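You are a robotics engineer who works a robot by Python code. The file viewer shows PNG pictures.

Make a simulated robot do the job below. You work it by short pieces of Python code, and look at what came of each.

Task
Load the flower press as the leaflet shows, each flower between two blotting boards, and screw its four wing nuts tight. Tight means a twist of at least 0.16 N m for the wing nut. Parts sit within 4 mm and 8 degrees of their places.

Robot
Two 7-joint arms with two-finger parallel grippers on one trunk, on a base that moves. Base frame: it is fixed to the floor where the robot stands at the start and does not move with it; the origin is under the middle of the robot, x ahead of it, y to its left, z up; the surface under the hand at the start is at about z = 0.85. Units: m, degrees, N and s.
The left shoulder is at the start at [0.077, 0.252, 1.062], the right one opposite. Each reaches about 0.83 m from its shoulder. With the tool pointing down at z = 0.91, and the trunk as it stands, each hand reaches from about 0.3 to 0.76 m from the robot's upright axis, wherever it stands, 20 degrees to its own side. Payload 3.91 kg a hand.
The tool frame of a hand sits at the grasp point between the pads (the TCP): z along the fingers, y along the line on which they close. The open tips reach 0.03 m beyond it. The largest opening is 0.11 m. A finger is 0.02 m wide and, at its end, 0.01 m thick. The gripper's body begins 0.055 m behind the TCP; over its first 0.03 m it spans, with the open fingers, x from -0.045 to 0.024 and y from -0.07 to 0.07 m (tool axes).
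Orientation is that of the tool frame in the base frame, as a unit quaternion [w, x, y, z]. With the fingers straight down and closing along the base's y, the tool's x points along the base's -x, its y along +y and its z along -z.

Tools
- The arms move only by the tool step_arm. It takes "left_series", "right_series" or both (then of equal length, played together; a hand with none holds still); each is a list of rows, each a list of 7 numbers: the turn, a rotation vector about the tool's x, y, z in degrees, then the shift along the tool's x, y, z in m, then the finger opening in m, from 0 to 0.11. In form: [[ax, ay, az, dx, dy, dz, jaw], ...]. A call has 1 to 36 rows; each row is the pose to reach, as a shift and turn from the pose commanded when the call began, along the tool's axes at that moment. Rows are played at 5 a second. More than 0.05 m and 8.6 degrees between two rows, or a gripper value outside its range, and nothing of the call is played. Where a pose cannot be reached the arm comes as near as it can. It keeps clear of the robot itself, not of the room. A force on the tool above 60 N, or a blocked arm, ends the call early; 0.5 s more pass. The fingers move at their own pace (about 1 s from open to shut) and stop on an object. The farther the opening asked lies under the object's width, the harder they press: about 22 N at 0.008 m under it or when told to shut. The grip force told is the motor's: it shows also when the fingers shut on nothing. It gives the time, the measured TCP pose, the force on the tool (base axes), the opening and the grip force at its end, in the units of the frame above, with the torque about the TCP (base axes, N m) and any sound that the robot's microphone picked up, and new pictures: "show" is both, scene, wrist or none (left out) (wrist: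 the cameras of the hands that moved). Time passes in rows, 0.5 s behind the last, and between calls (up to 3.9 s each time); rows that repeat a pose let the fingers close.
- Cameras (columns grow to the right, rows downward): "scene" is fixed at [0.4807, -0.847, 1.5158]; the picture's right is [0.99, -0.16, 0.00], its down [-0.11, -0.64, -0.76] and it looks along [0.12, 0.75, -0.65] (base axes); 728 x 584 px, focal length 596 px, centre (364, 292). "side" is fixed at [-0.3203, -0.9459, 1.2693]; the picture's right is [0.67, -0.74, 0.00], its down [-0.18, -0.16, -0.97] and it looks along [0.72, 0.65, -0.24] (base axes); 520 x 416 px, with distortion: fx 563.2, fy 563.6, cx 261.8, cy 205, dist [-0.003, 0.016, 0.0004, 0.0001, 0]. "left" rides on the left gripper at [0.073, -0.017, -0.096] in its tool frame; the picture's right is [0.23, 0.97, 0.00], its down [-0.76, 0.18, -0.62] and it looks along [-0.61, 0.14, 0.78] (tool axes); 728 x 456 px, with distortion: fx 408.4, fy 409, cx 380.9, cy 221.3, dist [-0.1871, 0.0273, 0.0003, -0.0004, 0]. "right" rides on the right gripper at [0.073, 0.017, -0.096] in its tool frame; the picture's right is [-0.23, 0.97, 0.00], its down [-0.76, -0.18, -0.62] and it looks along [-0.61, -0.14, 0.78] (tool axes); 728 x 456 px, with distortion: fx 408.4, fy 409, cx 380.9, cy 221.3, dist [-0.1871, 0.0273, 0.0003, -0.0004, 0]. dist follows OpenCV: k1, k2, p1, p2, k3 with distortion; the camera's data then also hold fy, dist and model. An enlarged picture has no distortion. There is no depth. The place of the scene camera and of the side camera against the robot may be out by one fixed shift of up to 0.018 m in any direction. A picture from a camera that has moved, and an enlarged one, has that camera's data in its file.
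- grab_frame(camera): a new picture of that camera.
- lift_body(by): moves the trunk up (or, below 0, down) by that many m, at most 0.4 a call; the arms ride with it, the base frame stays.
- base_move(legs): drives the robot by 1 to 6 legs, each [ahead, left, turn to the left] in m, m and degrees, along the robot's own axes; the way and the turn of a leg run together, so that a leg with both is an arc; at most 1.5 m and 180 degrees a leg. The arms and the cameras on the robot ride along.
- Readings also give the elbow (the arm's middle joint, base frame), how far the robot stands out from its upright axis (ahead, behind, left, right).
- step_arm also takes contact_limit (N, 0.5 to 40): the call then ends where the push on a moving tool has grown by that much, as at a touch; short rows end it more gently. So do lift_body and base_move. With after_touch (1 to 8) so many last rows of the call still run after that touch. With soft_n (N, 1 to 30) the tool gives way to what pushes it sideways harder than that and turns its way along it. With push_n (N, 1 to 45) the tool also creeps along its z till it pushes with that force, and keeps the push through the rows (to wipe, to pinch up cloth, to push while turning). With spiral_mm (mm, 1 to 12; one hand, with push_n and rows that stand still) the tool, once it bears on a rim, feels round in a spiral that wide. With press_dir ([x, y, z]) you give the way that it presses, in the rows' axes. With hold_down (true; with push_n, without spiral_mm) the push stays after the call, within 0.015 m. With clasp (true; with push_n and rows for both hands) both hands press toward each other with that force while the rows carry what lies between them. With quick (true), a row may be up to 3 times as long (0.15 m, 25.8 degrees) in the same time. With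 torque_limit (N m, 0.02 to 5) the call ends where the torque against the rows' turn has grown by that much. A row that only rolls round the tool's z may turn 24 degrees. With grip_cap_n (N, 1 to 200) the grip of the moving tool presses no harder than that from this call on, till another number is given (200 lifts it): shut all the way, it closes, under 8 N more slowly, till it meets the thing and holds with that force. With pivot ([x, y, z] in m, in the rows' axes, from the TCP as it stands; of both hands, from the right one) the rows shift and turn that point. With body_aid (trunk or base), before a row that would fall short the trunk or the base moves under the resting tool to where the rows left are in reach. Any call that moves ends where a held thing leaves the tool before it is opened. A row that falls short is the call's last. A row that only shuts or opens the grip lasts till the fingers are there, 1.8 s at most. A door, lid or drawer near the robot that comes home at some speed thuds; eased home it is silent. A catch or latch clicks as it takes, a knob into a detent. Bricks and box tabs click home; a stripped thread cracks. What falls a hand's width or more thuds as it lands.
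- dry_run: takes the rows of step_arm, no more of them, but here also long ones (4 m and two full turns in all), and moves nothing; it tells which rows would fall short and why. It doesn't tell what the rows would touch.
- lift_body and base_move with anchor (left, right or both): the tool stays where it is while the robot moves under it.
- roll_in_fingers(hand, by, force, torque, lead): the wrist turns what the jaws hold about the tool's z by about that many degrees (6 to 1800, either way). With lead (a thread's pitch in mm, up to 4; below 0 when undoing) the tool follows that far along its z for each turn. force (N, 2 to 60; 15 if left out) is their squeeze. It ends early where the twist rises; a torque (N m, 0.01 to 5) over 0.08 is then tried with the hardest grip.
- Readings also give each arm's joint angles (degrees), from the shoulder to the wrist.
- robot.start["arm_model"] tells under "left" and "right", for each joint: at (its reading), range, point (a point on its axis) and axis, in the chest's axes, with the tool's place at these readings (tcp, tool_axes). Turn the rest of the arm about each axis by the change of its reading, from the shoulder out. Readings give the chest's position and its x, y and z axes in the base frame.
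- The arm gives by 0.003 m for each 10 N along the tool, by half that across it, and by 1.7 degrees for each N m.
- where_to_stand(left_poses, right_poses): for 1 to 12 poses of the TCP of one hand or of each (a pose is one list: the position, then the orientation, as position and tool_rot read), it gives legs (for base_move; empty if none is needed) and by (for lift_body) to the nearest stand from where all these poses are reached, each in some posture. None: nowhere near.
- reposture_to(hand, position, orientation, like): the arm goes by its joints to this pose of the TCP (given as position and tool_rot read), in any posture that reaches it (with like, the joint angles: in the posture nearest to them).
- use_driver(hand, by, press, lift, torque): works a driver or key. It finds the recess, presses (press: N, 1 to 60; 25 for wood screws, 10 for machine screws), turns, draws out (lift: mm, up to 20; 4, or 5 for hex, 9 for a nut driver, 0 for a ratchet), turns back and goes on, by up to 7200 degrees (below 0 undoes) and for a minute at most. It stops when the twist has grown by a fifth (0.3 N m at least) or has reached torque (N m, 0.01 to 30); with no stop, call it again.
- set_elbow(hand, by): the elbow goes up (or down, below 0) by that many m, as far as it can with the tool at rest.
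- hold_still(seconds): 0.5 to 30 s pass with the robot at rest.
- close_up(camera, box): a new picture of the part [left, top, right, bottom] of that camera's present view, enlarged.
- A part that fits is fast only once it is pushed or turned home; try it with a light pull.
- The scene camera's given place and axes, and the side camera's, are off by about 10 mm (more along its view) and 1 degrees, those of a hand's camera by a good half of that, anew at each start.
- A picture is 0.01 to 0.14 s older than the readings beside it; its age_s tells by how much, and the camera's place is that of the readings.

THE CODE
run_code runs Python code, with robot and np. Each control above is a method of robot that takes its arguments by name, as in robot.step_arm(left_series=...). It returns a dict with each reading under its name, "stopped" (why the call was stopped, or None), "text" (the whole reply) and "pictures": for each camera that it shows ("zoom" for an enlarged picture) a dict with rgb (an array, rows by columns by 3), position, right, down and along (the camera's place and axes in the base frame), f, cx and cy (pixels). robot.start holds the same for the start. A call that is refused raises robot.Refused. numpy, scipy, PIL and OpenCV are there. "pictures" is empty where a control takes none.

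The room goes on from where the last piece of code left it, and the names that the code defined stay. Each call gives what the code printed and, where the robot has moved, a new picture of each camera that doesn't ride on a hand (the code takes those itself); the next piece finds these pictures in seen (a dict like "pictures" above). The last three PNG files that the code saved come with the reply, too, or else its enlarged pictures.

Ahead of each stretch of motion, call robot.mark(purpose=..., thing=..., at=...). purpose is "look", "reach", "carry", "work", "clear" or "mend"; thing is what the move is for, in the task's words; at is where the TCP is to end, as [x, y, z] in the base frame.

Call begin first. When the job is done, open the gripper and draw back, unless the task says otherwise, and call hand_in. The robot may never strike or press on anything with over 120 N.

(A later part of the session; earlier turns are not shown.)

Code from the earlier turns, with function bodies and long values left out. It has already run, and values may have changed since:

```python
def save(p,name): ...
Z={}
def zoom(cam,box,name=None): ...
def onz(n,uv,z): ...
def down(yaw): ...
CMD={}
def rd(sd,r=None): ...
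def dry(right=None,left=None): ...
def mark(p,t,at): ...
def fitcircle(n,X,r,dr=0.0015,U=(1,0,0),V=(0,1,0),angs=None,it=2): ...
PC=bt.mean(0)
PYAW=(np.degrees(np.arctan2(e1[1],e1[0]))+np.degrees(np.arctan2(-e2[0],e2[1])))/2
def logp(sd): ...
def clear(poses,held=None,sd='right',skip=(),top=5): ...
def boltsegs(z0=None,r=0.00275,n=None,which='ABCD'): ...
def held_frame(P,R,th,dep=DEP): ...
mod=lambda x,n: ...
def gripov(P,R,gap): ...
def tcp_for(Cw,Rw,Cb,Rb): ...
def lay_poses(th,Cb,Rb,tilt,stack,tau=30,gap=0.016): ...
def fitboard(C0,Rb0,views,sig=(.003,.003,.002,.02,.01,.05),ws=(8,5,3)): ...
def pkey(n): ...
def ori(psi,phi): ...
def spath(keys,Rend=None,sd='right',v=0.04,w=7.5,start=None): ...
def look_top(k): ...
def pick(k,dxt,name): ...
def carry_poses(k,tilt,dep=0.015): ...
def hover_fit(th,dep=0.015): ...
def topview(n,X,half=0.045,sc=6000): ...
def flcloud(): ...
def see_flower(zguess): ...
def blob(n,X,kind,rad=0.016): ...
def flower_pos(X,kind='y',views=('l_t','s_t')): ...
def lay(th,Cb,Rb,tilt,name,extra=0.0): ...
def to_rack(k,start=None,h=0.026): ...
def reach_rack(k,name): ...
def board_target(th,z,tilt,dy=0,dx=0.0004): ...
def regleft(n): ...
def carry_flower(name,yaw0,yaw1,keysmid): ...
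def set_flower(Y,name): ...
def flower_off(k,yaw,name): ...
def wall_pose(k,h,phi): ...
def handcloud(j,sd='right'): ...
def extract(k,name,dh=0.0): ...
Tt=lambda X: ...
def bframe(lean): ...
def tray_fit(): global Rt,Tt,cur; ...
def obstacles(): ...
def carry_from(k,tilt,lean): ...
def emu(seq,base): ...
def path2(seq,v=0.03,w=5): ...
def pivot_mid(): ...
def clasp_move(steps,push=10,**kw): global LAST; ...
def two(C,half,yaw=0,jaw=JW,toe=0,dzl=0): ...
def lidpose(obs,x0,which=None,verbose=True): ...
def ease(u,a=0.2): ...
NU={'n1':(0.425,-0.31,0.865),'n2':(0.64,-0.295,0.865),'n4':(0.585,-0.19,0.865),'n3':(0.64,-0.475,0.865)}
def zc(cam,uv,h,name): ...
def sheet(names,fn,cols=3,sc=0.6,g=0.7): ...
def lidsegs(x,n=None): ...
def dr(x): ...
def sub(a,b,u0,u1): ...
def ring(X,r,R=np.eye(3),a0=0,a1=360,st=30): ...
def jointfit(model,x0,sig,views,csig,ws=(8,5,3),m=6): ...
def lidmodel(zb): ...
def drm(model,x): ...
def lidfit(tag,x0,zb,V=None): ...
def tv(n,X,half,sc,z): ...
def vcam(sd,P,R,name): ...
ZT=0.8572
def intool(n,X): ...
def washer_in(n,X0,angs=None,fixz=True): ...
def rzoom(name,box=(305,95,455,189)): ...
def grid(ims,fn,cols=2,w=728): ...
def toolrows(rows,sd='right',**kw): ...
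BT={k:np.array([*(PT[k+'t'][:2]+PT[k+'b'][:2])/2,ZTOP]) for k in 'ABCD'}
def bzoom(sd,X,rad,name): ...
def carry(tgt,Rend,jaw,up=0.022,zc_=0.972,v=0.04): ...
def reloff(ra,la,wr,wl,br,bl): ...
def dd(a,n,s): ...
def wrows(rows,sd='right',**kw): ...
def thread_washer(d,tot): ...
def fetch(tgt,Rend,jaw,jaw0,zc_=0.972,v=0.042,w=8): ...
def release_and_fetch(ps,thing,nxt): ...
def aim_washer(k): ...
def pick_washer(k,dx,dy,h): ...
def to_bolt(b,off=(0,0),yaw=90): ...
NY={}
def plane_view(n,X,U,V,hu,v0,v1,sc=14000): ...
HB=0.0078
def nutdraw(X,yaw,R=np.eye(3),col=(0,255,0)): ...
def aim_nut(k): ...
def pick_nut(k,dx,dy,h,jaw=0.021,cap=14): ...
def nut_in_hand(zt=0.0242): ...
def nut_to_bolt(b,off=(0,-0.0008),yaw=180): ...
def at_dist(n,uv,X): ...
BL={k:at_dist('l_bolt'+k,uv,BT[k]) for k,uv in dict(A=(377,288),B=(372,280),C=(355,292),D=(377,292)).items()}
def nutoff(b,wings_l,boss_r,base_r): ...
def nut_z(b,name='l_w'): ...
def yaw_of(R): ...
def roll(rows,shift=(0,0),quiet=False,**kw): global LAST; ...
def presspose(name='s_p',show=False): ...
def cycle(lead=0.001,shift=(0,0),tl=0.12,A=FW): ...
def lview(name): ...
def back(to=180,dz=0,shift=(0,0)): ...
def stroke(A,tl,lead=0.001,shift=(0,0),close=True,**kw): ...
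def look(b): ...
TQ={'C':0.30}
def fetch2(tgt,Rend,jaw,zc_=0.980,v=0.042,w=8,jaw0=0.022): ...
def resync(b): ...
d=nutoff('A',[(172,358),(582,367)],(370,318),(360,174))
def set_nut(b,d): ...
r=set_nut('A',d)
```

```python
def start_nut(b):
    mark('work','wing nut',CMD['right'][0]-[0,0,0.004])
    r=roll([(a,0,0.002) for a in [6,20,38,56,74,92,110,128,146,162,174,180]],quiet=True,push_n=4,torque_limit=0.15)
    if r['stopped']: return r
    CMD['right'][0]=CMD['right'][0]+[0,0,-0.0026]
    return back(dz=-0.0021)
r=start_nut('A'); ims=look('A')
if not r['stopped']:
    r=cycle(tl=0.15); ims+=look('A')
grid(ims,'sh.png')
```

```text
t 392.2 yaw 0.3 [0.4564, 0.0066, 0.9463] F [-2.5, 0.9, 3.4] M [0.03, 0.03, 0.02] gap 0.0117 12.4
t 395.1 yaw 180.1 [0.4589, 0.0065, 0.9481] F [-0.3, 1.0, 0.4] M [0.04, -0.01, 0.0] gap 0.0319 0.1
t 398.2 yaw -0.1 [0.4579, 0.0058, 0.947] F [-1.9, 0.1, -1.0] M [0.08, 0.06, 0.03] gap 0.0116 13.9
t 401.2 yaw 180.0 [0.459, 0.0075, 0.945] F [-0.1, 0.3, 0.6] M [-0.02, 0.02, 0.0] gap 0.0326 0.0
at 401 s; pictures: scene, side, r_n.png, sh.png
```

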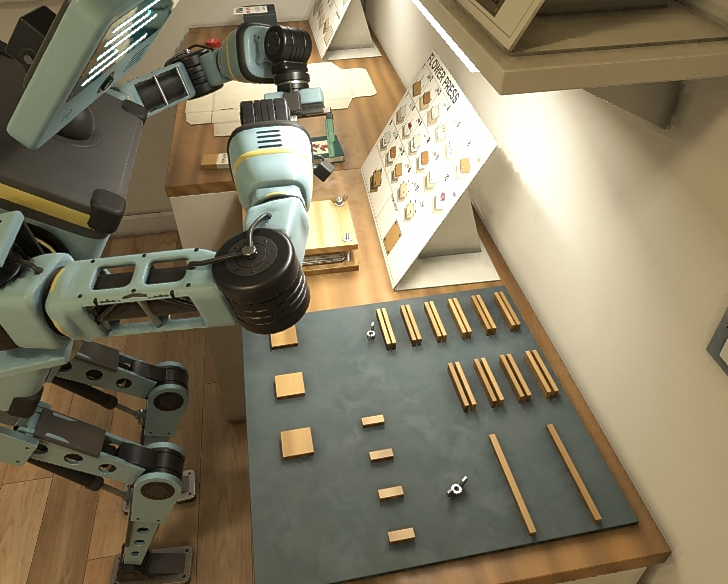

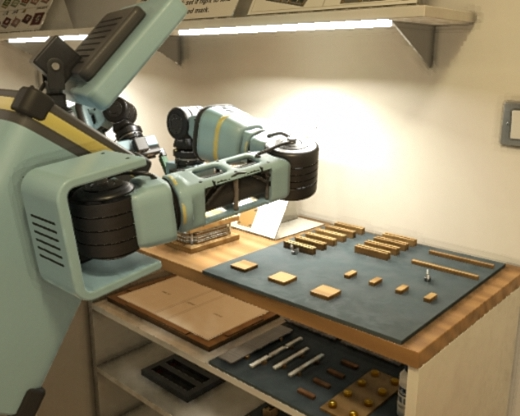

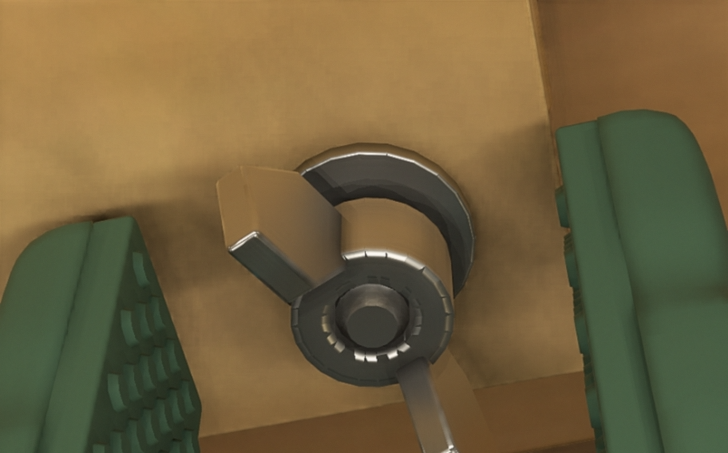

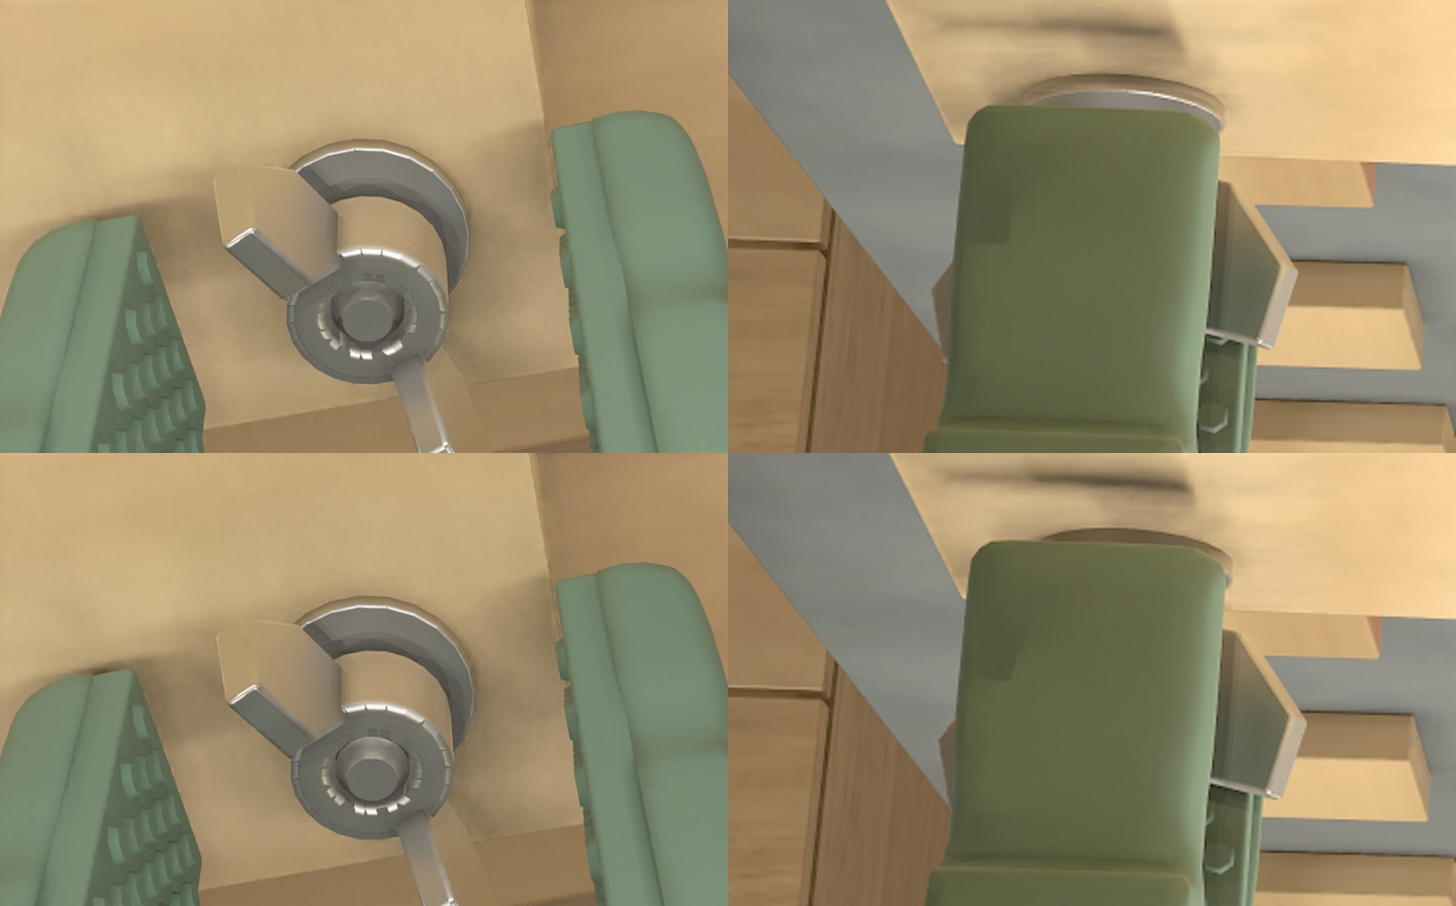

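```python
ims=[]
for i in range(5):
    r=cycle(lead=0.0009,tl=0.15,shift=(-0.0004,0.0002) if i==0 else (0,0))
    if i>=3 or r['stopped']: ims+=look('A')
    if r['stopped']: break
bzoom('side',BT['A'],0.03,'d_w'); save(Z['d_w'],'d_w.png'); grid(ims,'sh.png')
```

```text
t 404.5 yaw 0.1 [0.4586, 0.0074, 0.9449] F [0.2, -0.5, 0.7] M [0.01, -0.01, 0.03] gap 0.0116 13.5
t 407.3 yaw 180.5 [0.4581, 0.0063, 0.9471] F [0.1, -0.4, 0.8] M [0.0, -0.03, -0.03] gap 0.0316 0.0
t 410.4 yaw -0.2 [0.4578, 0.0057, 0.9458] F [2.5, -1.5, 0.9] M [-0.02, -0.05, 0.0] gap 0.0116 14.1
t 413.0 yaw 180.6 [0.4578, 0.0056, 0.9457] F [0.2, 0.8, -0.2] M [-0.02, 0.04, 0.0] gap 0.0316 0.1
t 416.1 yaw 0.2 [0.458, 0.0062, 0.9443] F [0.3, 0.4, 0.3] M [-0.02, -0.02, 0.03] gap 0.0116 13.3
t 418.9 yaw 180.1 [0.4582, 0.0058, 0.944] F [0.7, -1.2, 0.4] M [0.0, 0.05, 0.0] gap 0.032 0.0
t 422.0 yaw 0.1 [0.4584, 0.0059, 0.9447] F [0.4, -0.9, 1.0] M [0.0, -0.01, 0.02] gap 0.0115 13.6
t 424.8 yaw 180.0 [0.4575, 0.006, 0.9454] F [0.4, 0.1, 0.5] M [0.01, -0.02, -0.01] gap 0.0316 0.0
t 427.9 yaw 0.1 [0.4578, 0.0058, 0.945] F [0.5, 0.4, 0.0] M [0.01, 0.0, 0.04] gap 0.0116 13.7
t 430.3 yaw 180.3 [0.4583, 0.0068, 0.9448] F [-0.4, 0.2, 0.4] M [0.0, 0.03, 0.0] gap 0.0325 0.1
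at 430 s; pictures: scene, side, r_n.png, d_w.png, sh.png
```

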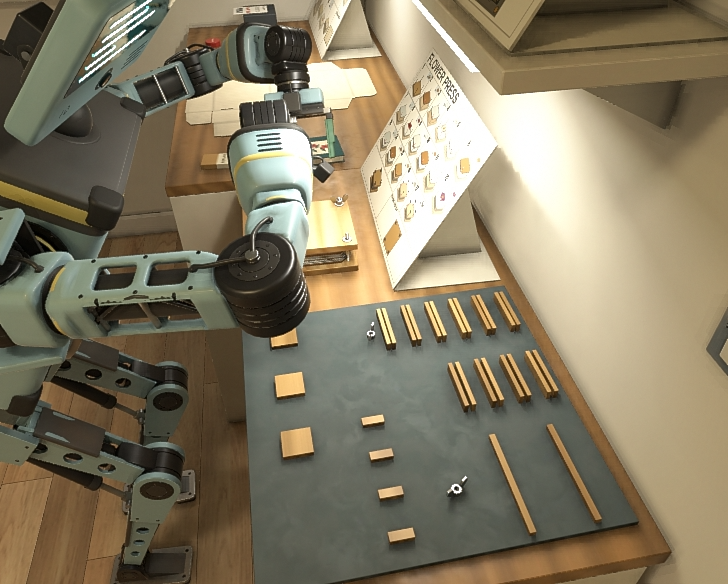

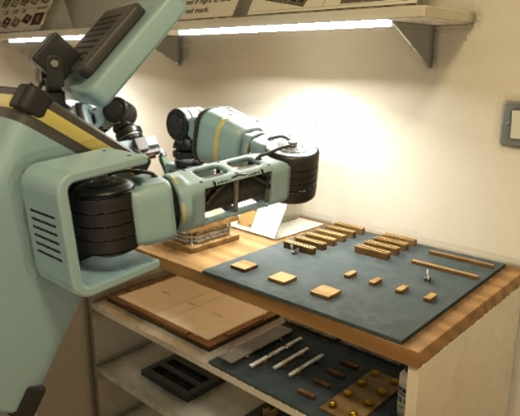

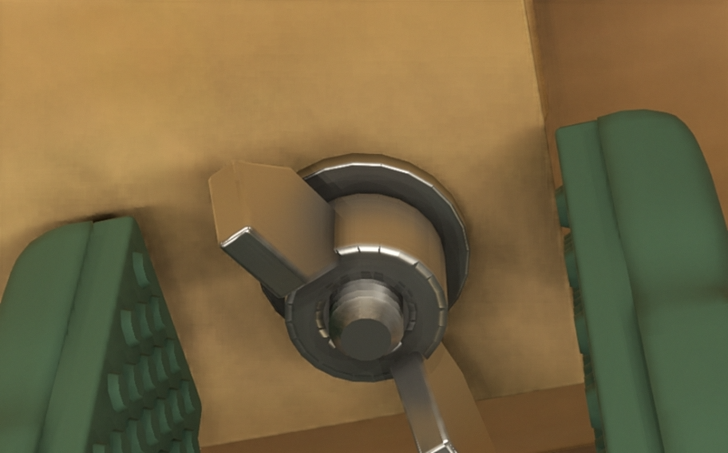

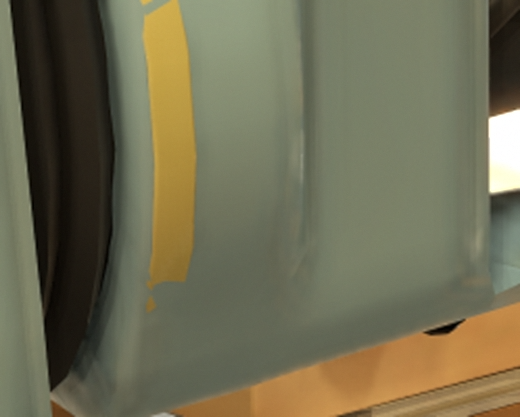

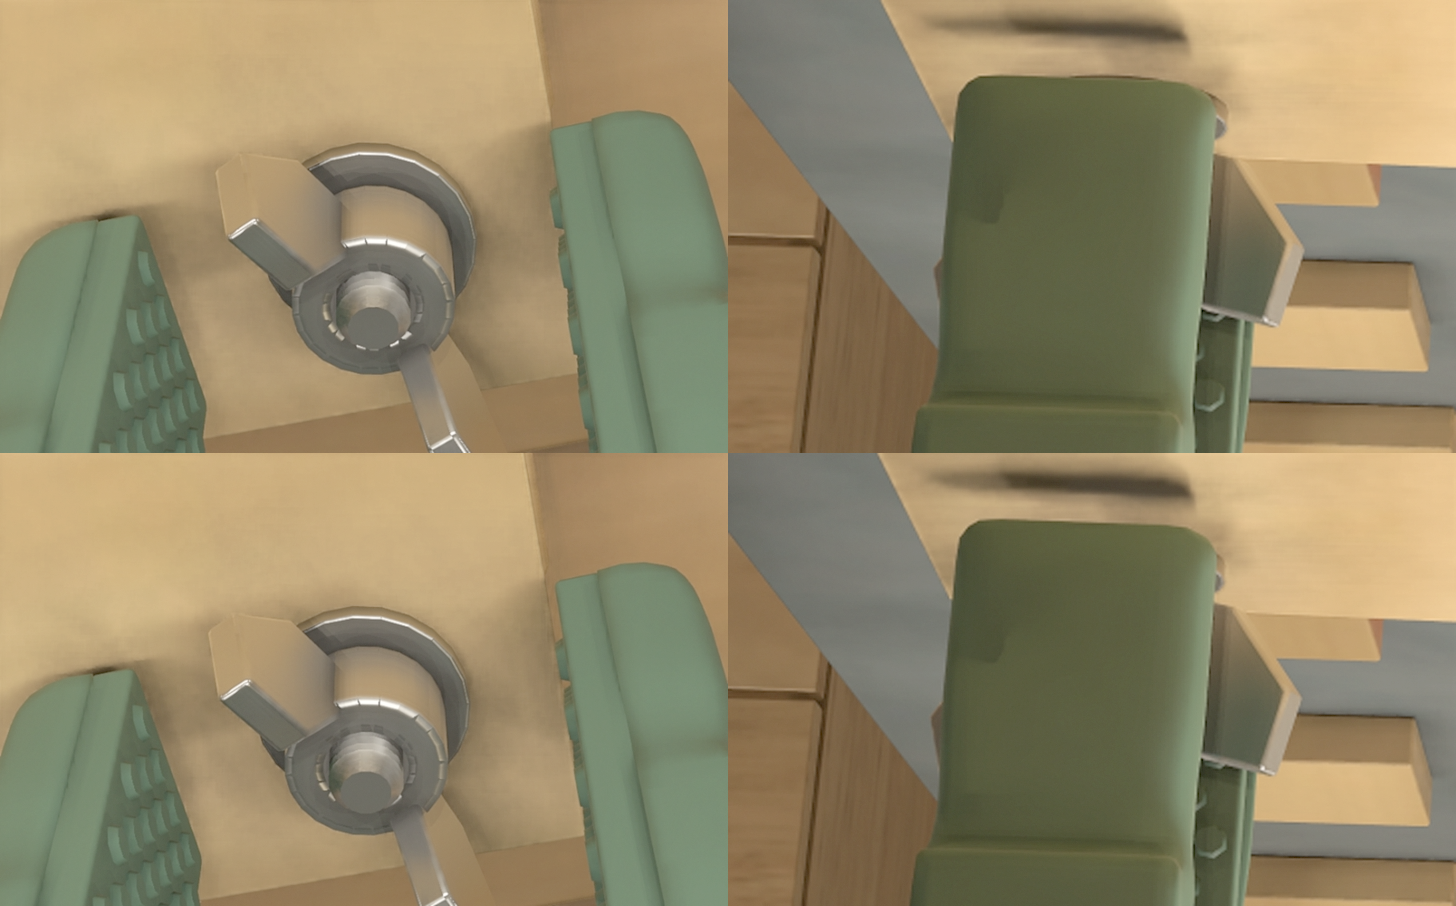

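```python
FIN=[6,20,36,52,68,84,98,110,120,128]+list(range(134,236,5))
r=stroke(FIN,0.17); ims=look('A'); PP=presspose(); grid(ims,'sh.png')
```

```text
t 436.4 stopped: stopped in row 24 (right hand): the torque grew by the amount asked; the commanded pose is now the measured one
  right [0.4583, 0.006, 0.9441] [0.0, 0.067, 0.998, 0.0] F [-0.7, -0.3, 0.1] M [-0.01, 0.01, -0.03] gap 0.0116 12.6 q [137.2, 19.3, -89.9, 108.6, 104.1, -90.2, 97.3] el [0.4258, -0.3023, 1.1242]
   ["right joints allow a turn about the tool's z of: [90.0, -270.0]", 'stops so far: 1', 'stopped in row 24 (right hand): the torque grew by the amount asked; the commanded pose is now the measured one']
press mm [-2.3 -2.4] deg 1.71 (40, 0.45, 0.7)
at 436 s; pictures: scene, side, r_n.png, s_p.png, sh.png
```

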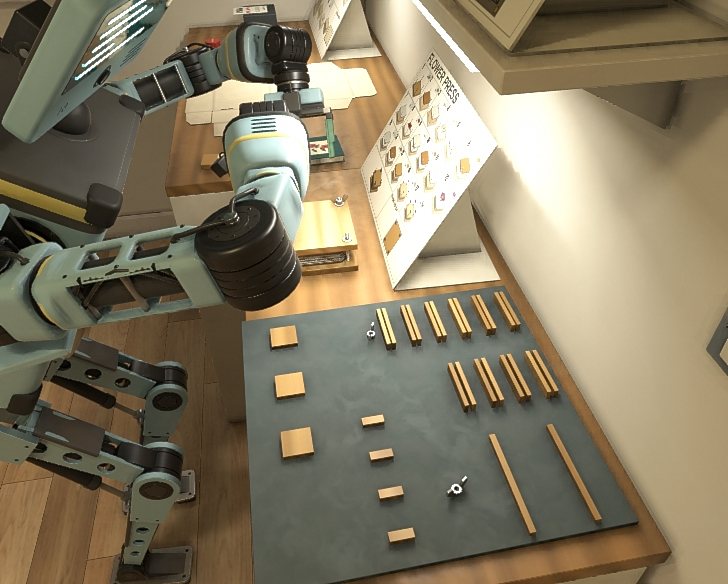

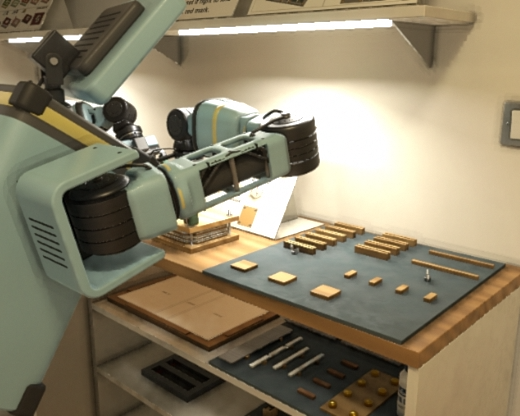

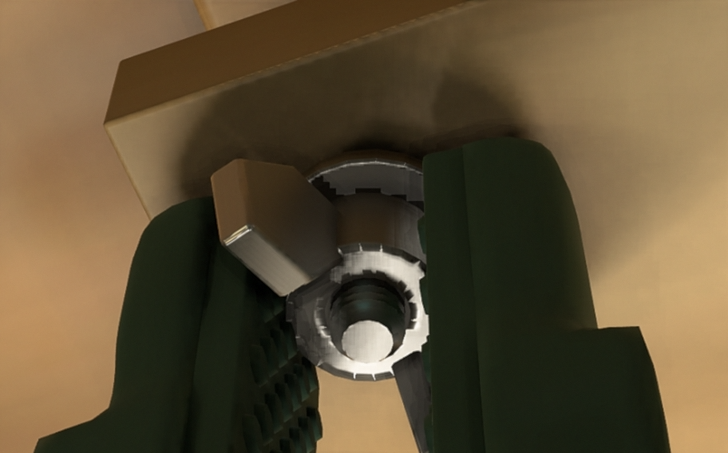

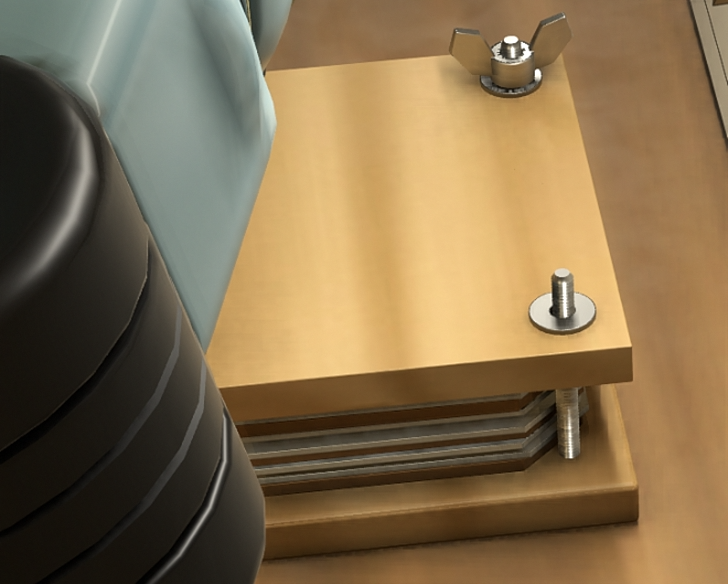

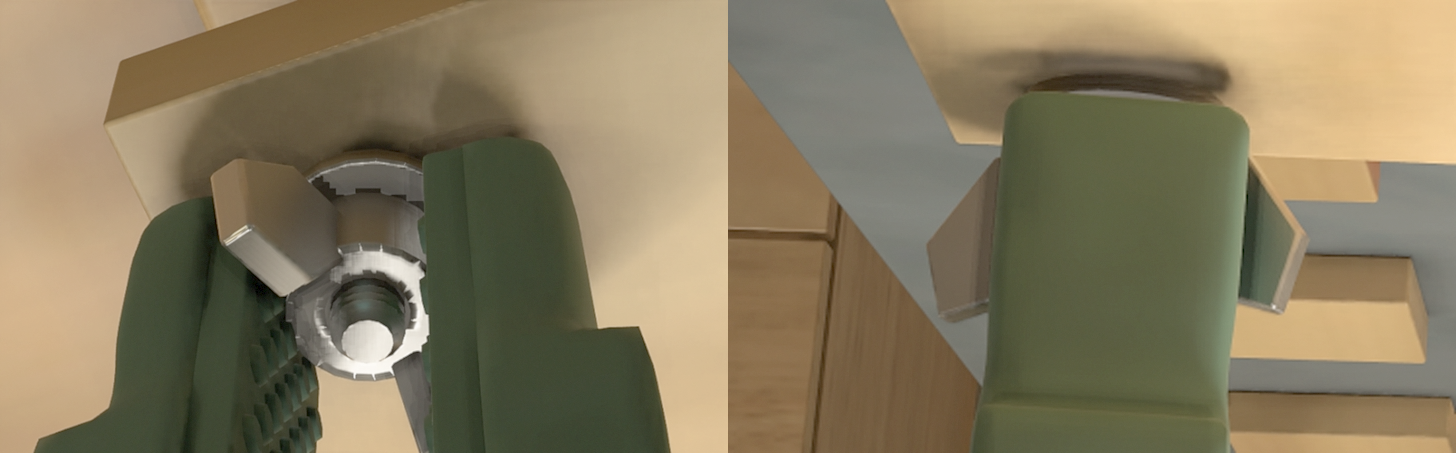

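```python
PP=np.array([PC[0]-0.0003,PC[1]-0.0014,PYAW])
def snug(deg):
    n=max(2,int(np.ceil(deg/3))); A=list(np.linspace(0,deg,n+1)[1:])
    return roll([(a,0.001*a/360,0.002) for a in A],quiet=True)
r=snug(10); ims=look('A'); zoom('scene',[262,192,372,280],'s_p'); grid(ims,'sh.png')
```

```text
t 437.5 yaw -17.0 [0.4582, 0.006, 0.9441] F [0.7, -0.1, 0.3] M [-0.02, -0.03, 0.31] gap 0.0117 13.2
at 438 s; pictures: scene, side, r_n.png, s_p.png, sh.png
```

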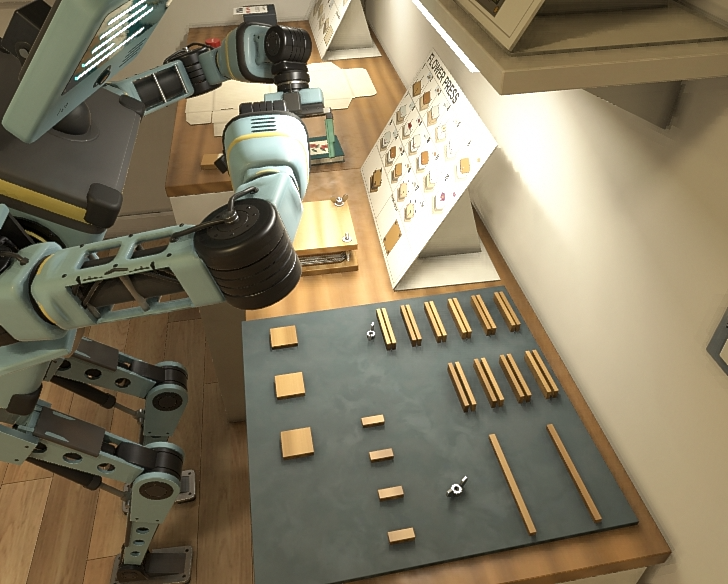

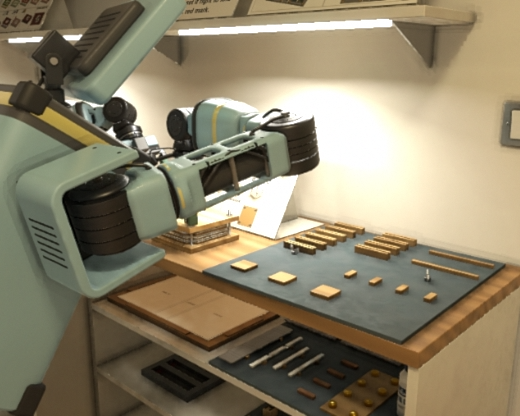

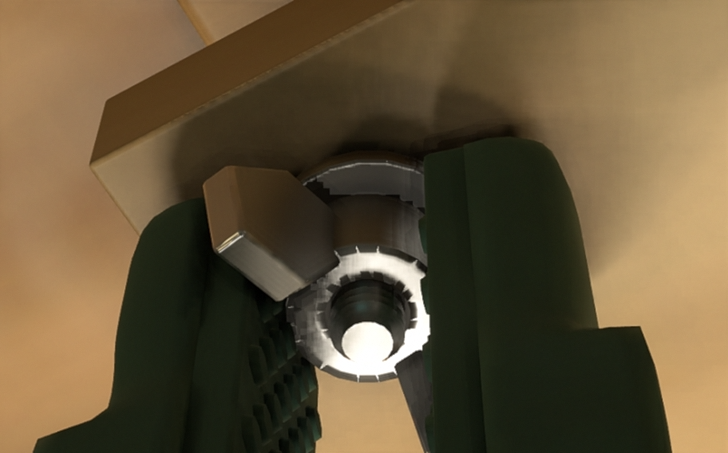

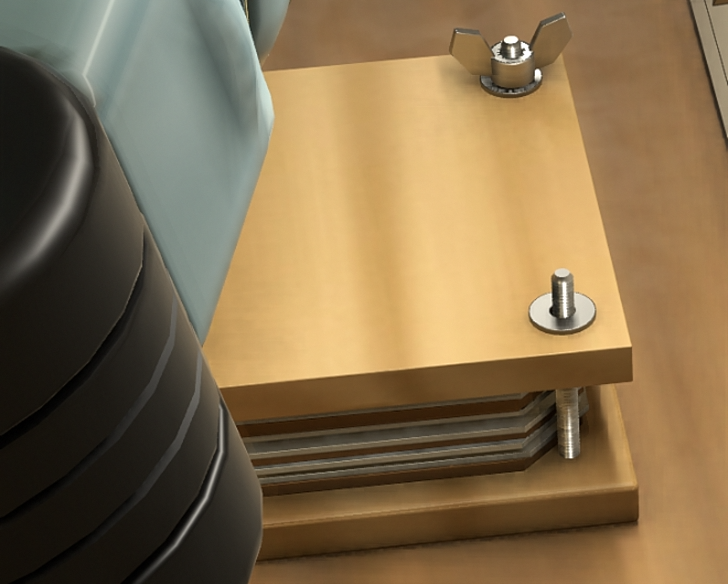

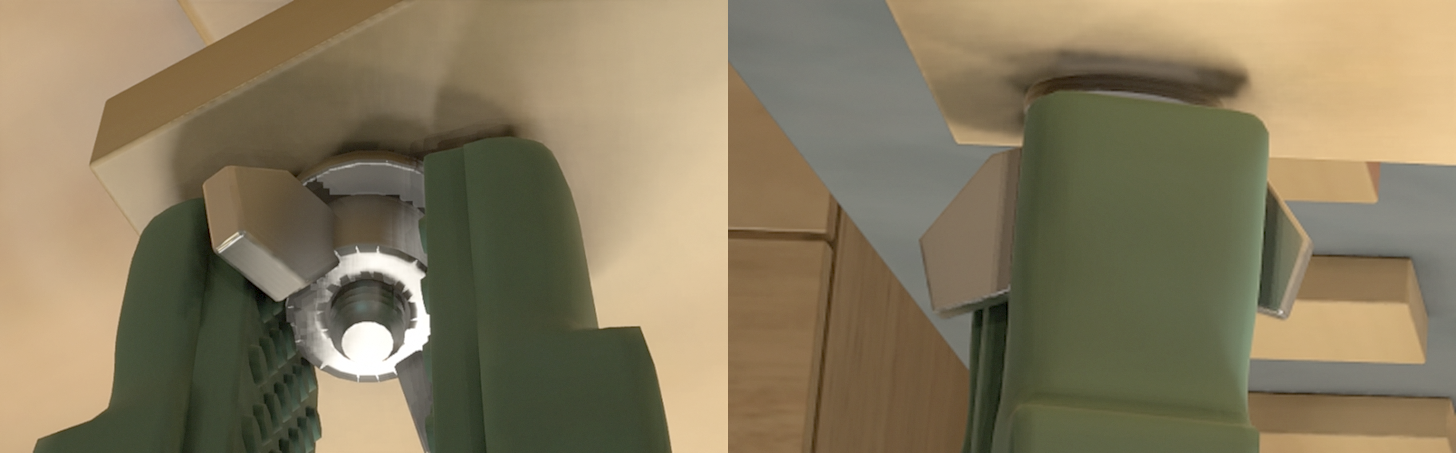

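```python
TQ['A']=0.31; resync('A'); CMD['right'][1]=rd('right')[1]
Hn=np.array([NU['n3'][0],NU['n3'][1],ZT+0.03+0.023])
ps=fetch2(Hn,down(NY['n3']),0.021); r=dry(right=ps); clear(ps[4:])
if 'every row' in r['text']:
    r=release_and_fetch(ps,'wing nut','wing nut'); logp('right'); t=aim_nut('n3')
    bzoom('left',BT['A']+[0,0,-0.004],0.02,'l_seatA'); save(Z['l_seatA'],'l_w.png'); PP=presspose()
```

```text
cmd-BT [-0.5 -0.6 21. ] meas-BT [ 0.9 -0.8 20.9] -17.7 -17.0
every row is in reach
  clear: [(('fing', 'stuff'), 6, 13), (('fing', 'lid'), 10, 13), (('fing', 'mat'), 23, 13), (('fing', 'boltA'), 25, 0), (('fing', 'table'), 29, 13)]
t 442.0 stopped: None
  right [0.6341, -0.4693, 0.9097] [0.002, -0.266, 0.964, 0.001] F [0.3, -0.5, 1.4] M [-0.02, -0.01, -0.04] gap 0.0218 0.0 q [130.1, 55.4, -91.5, 61.6, 91.6, -95.3, -24.1] el [0.3263, -0.476, 1.0705]
   ["right joints allow a turn about the tool's z of: [190.0, -140.0]", 'stops so far: 1']
  cam-cmd mm [-2.6  1.   0.3] deg [ 0.14 -0.1  -0.41] | read-cmd [-4.5  2.4 -0.5] [ 0.17 -0.19 -0.29]
n3 r 0.00465 0.00018 tool [ 1.4 -0.9 45. ]
press mm [-0.8 -2.5] deg 0.27 (64, 0.31, 0.8)
at 442 s; pictures: scene, side, o1.png, l_w.png, s_p.png
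```

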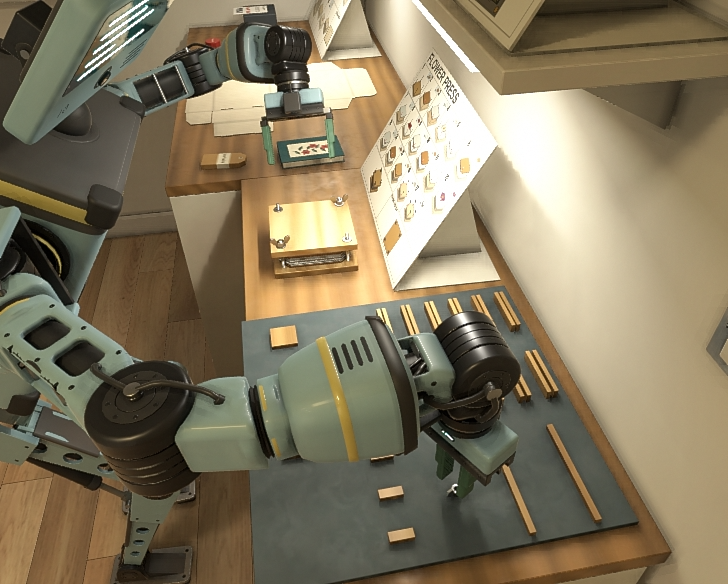

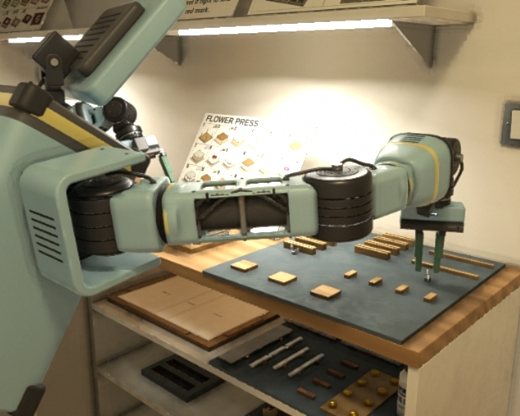

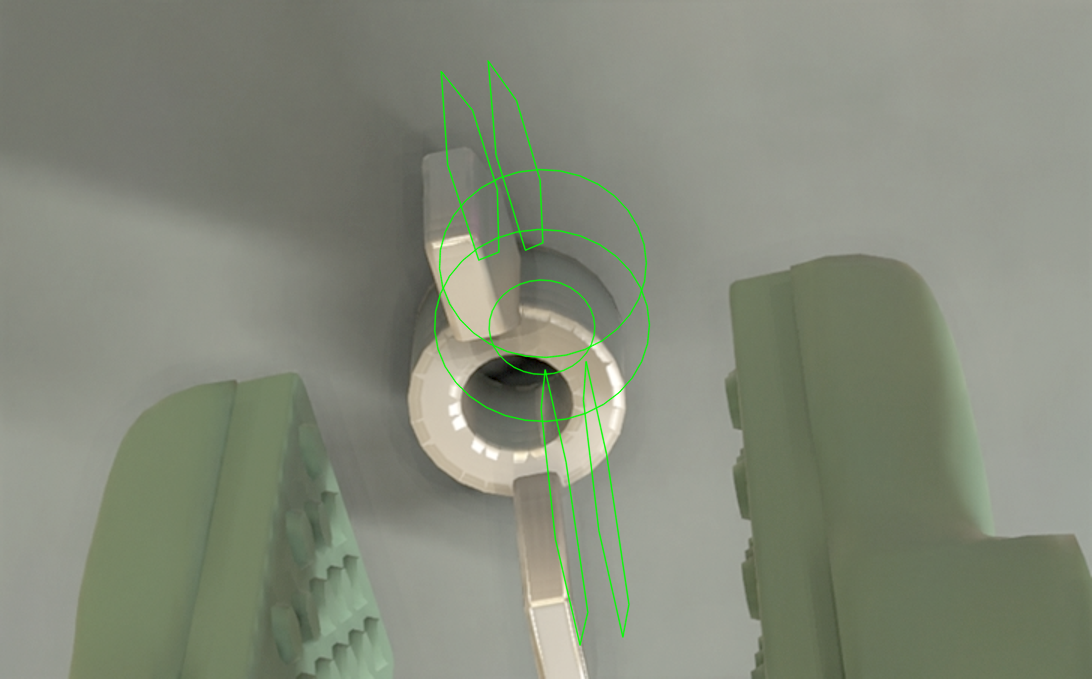

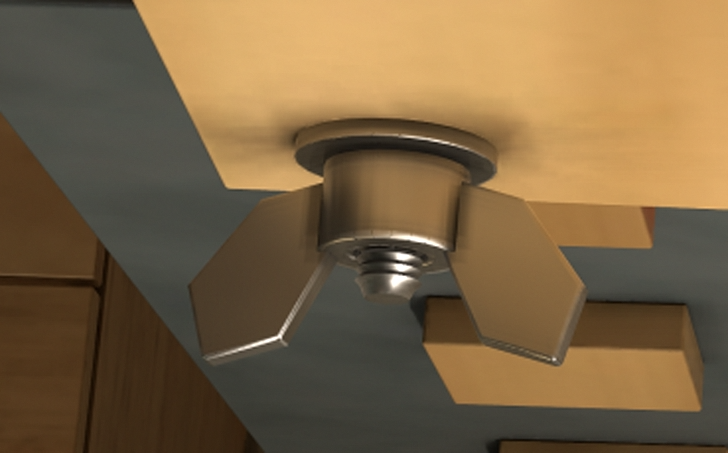

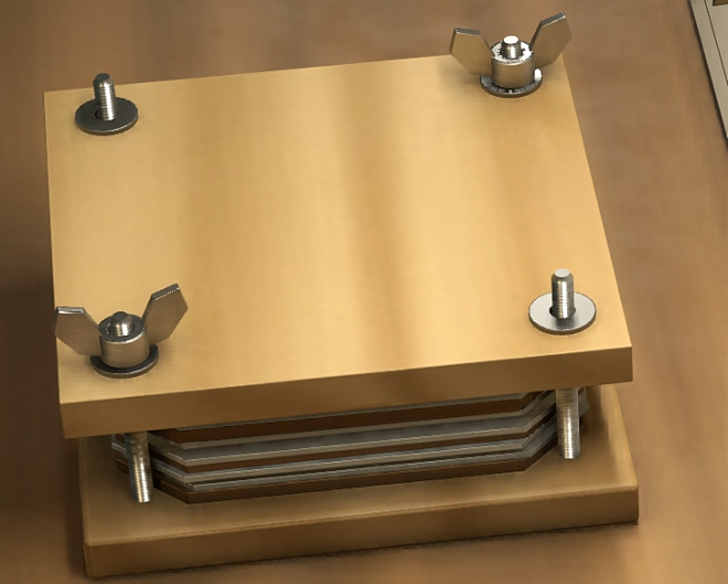

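```python
X=onz('r_n',(344.7,267.3),NU['n3'][2]); X,r_,e=fitcircle('r_n',X,0.0062,0.0008,angs=[a for a in range(0,360,5) if abs((a-NY['n3']+90)%180-90)>28]); t=intool('r_n',X); print(np.round(t*1e3,1),r_,e)
err=CMD['right'][1]@np.array([t[0],t[1]+0.0005,0]); print('world correction',np.round(err*1e3,1))
CMD['right'][0][:2]=NU['n3'][:2]-err[:2]-np.array([0.0003,0.0005]); CMD['right'][1]=down(NY['n3']-0.35)
r=pick_nut('n3',t[0]-0.0001,t[1]+0.0005,t[2]+HB+0.0003-0.032); t=nut_in_hand()
```

```text
[-3.4 -3.6 45.3] 0.0064986972737407465 1.7392768917552214e-05
world correction [ 4.5 -0.9 -0. ]
t 444.0 stopped: None
  right [0.6395, -0.4723, 0.8897] [0.002, -0.264, 0.964, 0.0] F [0.1, 0.0, 0.4] M [-0.02, -0.03, 0.01] gap 0.0121 11.8 q [127.8, 54.9, -91.3, 60.4, 91.1, -93.1, -24.7] el [0.3309, -0.477, 1.0619]
   ["right joints allow a turn about the tool's z of: [190.0, -140.0]", 'stops so far: 1']
boss top in tool [-0.25 -0.68 24.2 ] 0.00641 7e-05
at 444 s; pictures: scene, side, r_n.png, o1.png
```

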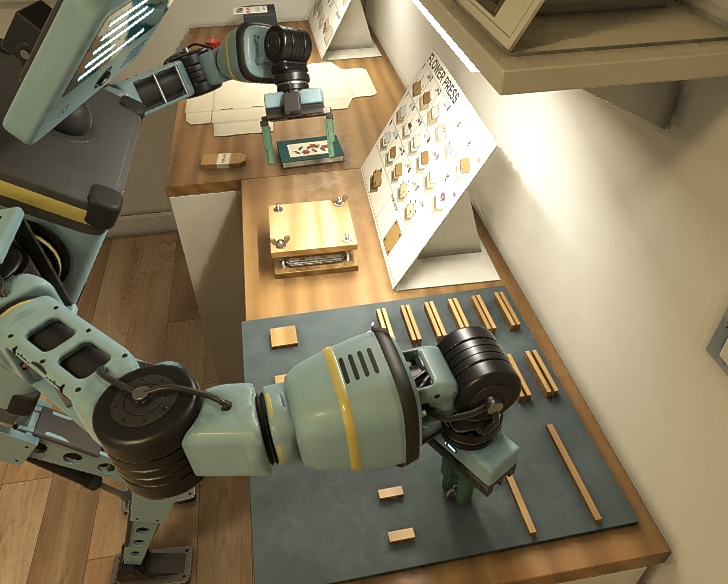

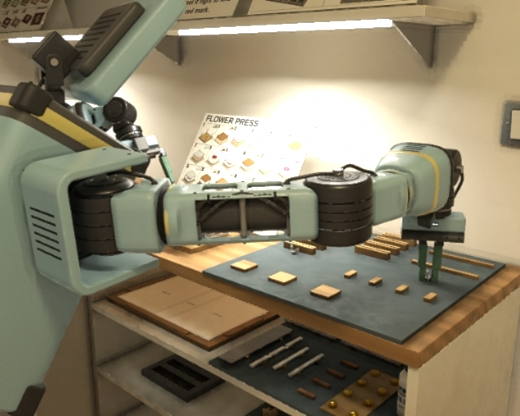

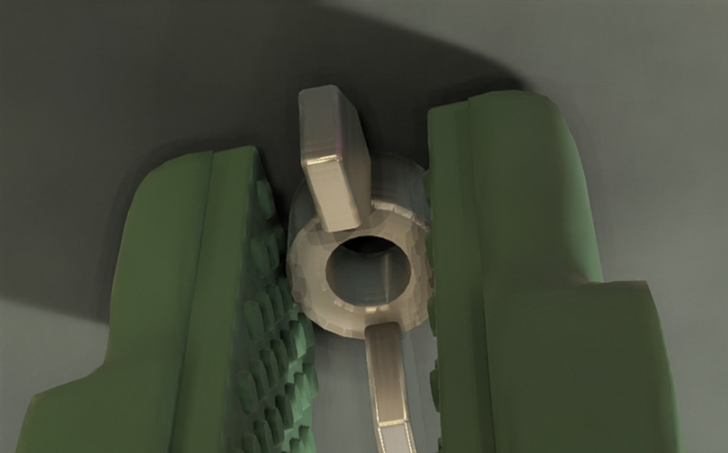

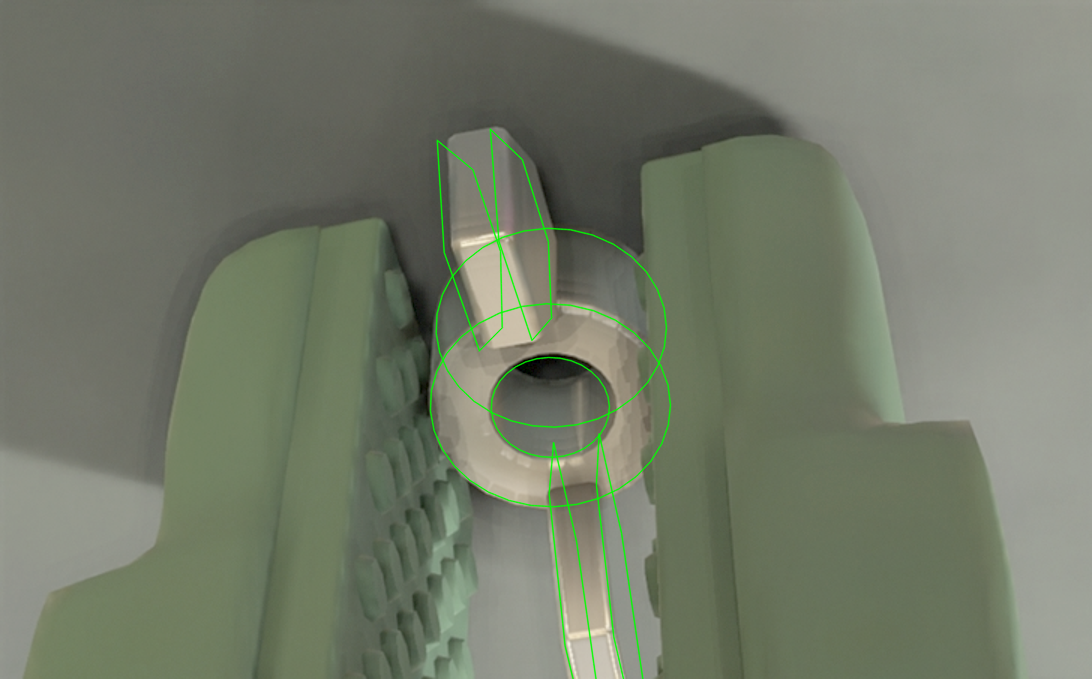

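```python
bzoom('left',BT['D']+[0,0,0.004],0.02,'l_D0')
nut_to_bolt('D',off=(-0.0012,-0.0018)); save(Z['l_D0'],'o1.png')
```

```text
clear: [(('fing', 'boltD'), 5, 19), (('fing', 'stuff'), 25, 0), (('fing', 'boltA'), 29, 15), (('fing', 'lid'), 32, 0)]
t 449.1 stopped: None
  right [0.4605, 0.1206, 0.9583] [-0.002, 1.0, -0.001, 0.001] F [0.1, 0.2, -0.1] M [-0.01, 0.02, -0.01] gap 0.0121 12.2 q [133.8, -0.7, -82.9, 89.1, 100.3, -96.8, -88.3] el [0.4392, -0.1868, 1.1053]
   ["right joints allow a turn about the tool's z of: [280.0, -80.0]", 'stops so far: 1']
at 449 s; pictures: scene, side, r_n.png, l_w.png, o1.png
```

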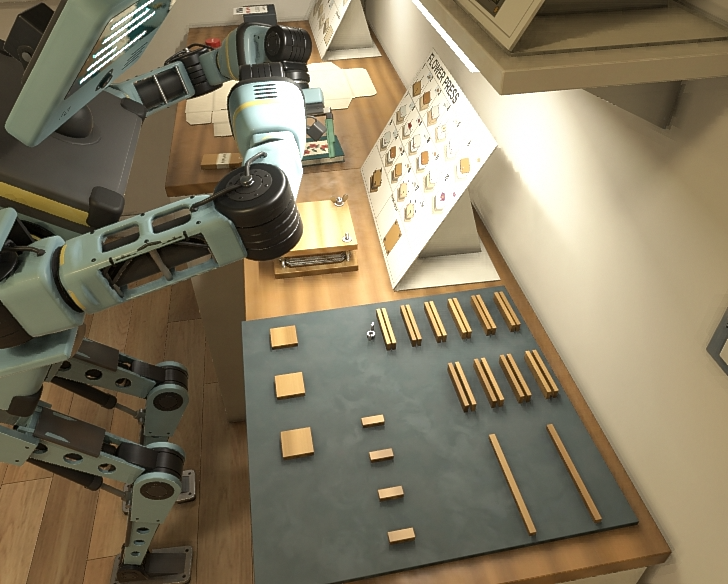

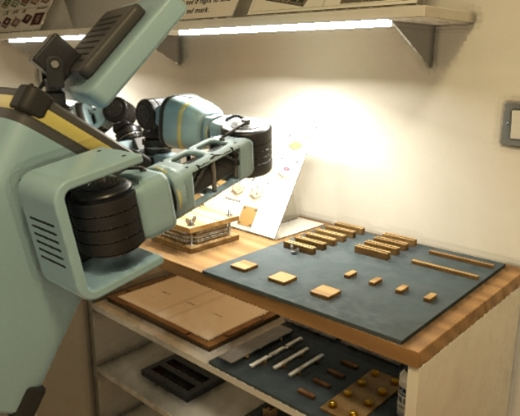

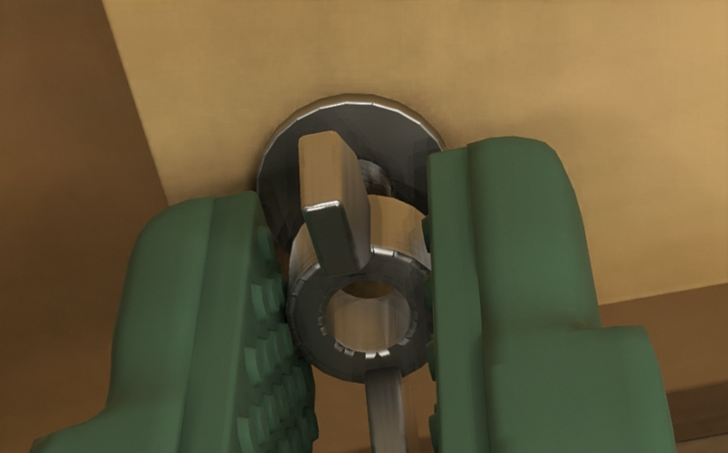

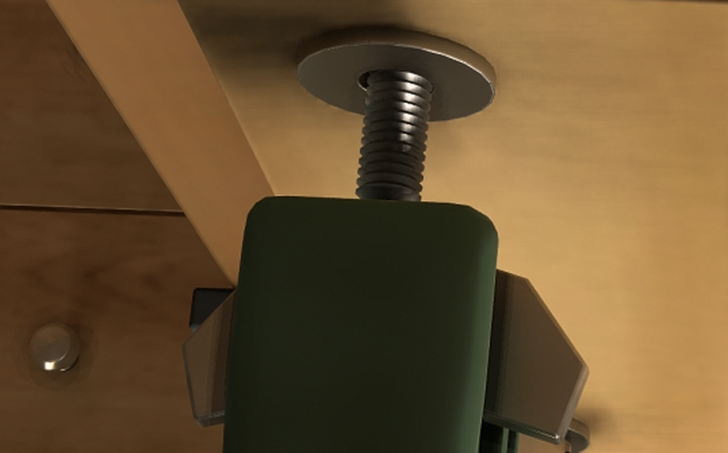

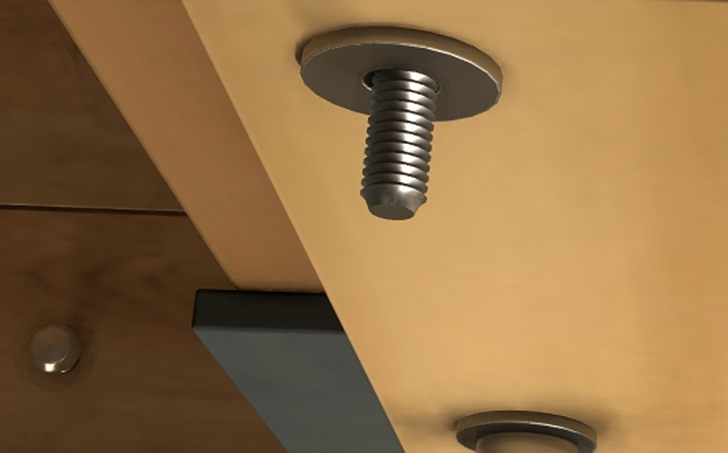

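```python
BL['D']=at_dist('l_w',(387,212),BT['D'])
d=nutoff('D',[(181,347),(589,370)],(368,315),(359,187))
if np.abs(d[:2]).max()<0.0025 and 0.001<d[2]<0.005: r=set_nut('D',d)
```

```text
nut bottom - bolt tip mm [ 0.98 -1.28  2.13] res px [ 0.7 -0.4  0.1  0.7]
t 452.2 stopped: stopped in row 13 (right hand): the force on the tool changed by as much as was asked; the commanded pose now lies on the row's line, as far along as the tool got
  right [0.4594, 0.1218, 0.9472] [-0.001, 1.0, -0.002, 0.001] F [-0.7, 0.9, -0.2] M [0.03, 0.0, -0.03] gap 0.0121 11.4 q [132.8, -0.8, -83.6, 89.7, 99.4, -96.1, -87.8] el [0.4408, -0.1839, 1.097]
   ["right joints allow a turn about the tool's z of: [280.0, -80.0]", 'stops so far: 1', "stopped in row 13 (right hand): the force on the tool changed by as much as was asked; the commanded pose now lies on the row's line, as far along as the tool got"]
at 452 s; pictures: scene, side, sh.png, r_n.png, l_w.png
```

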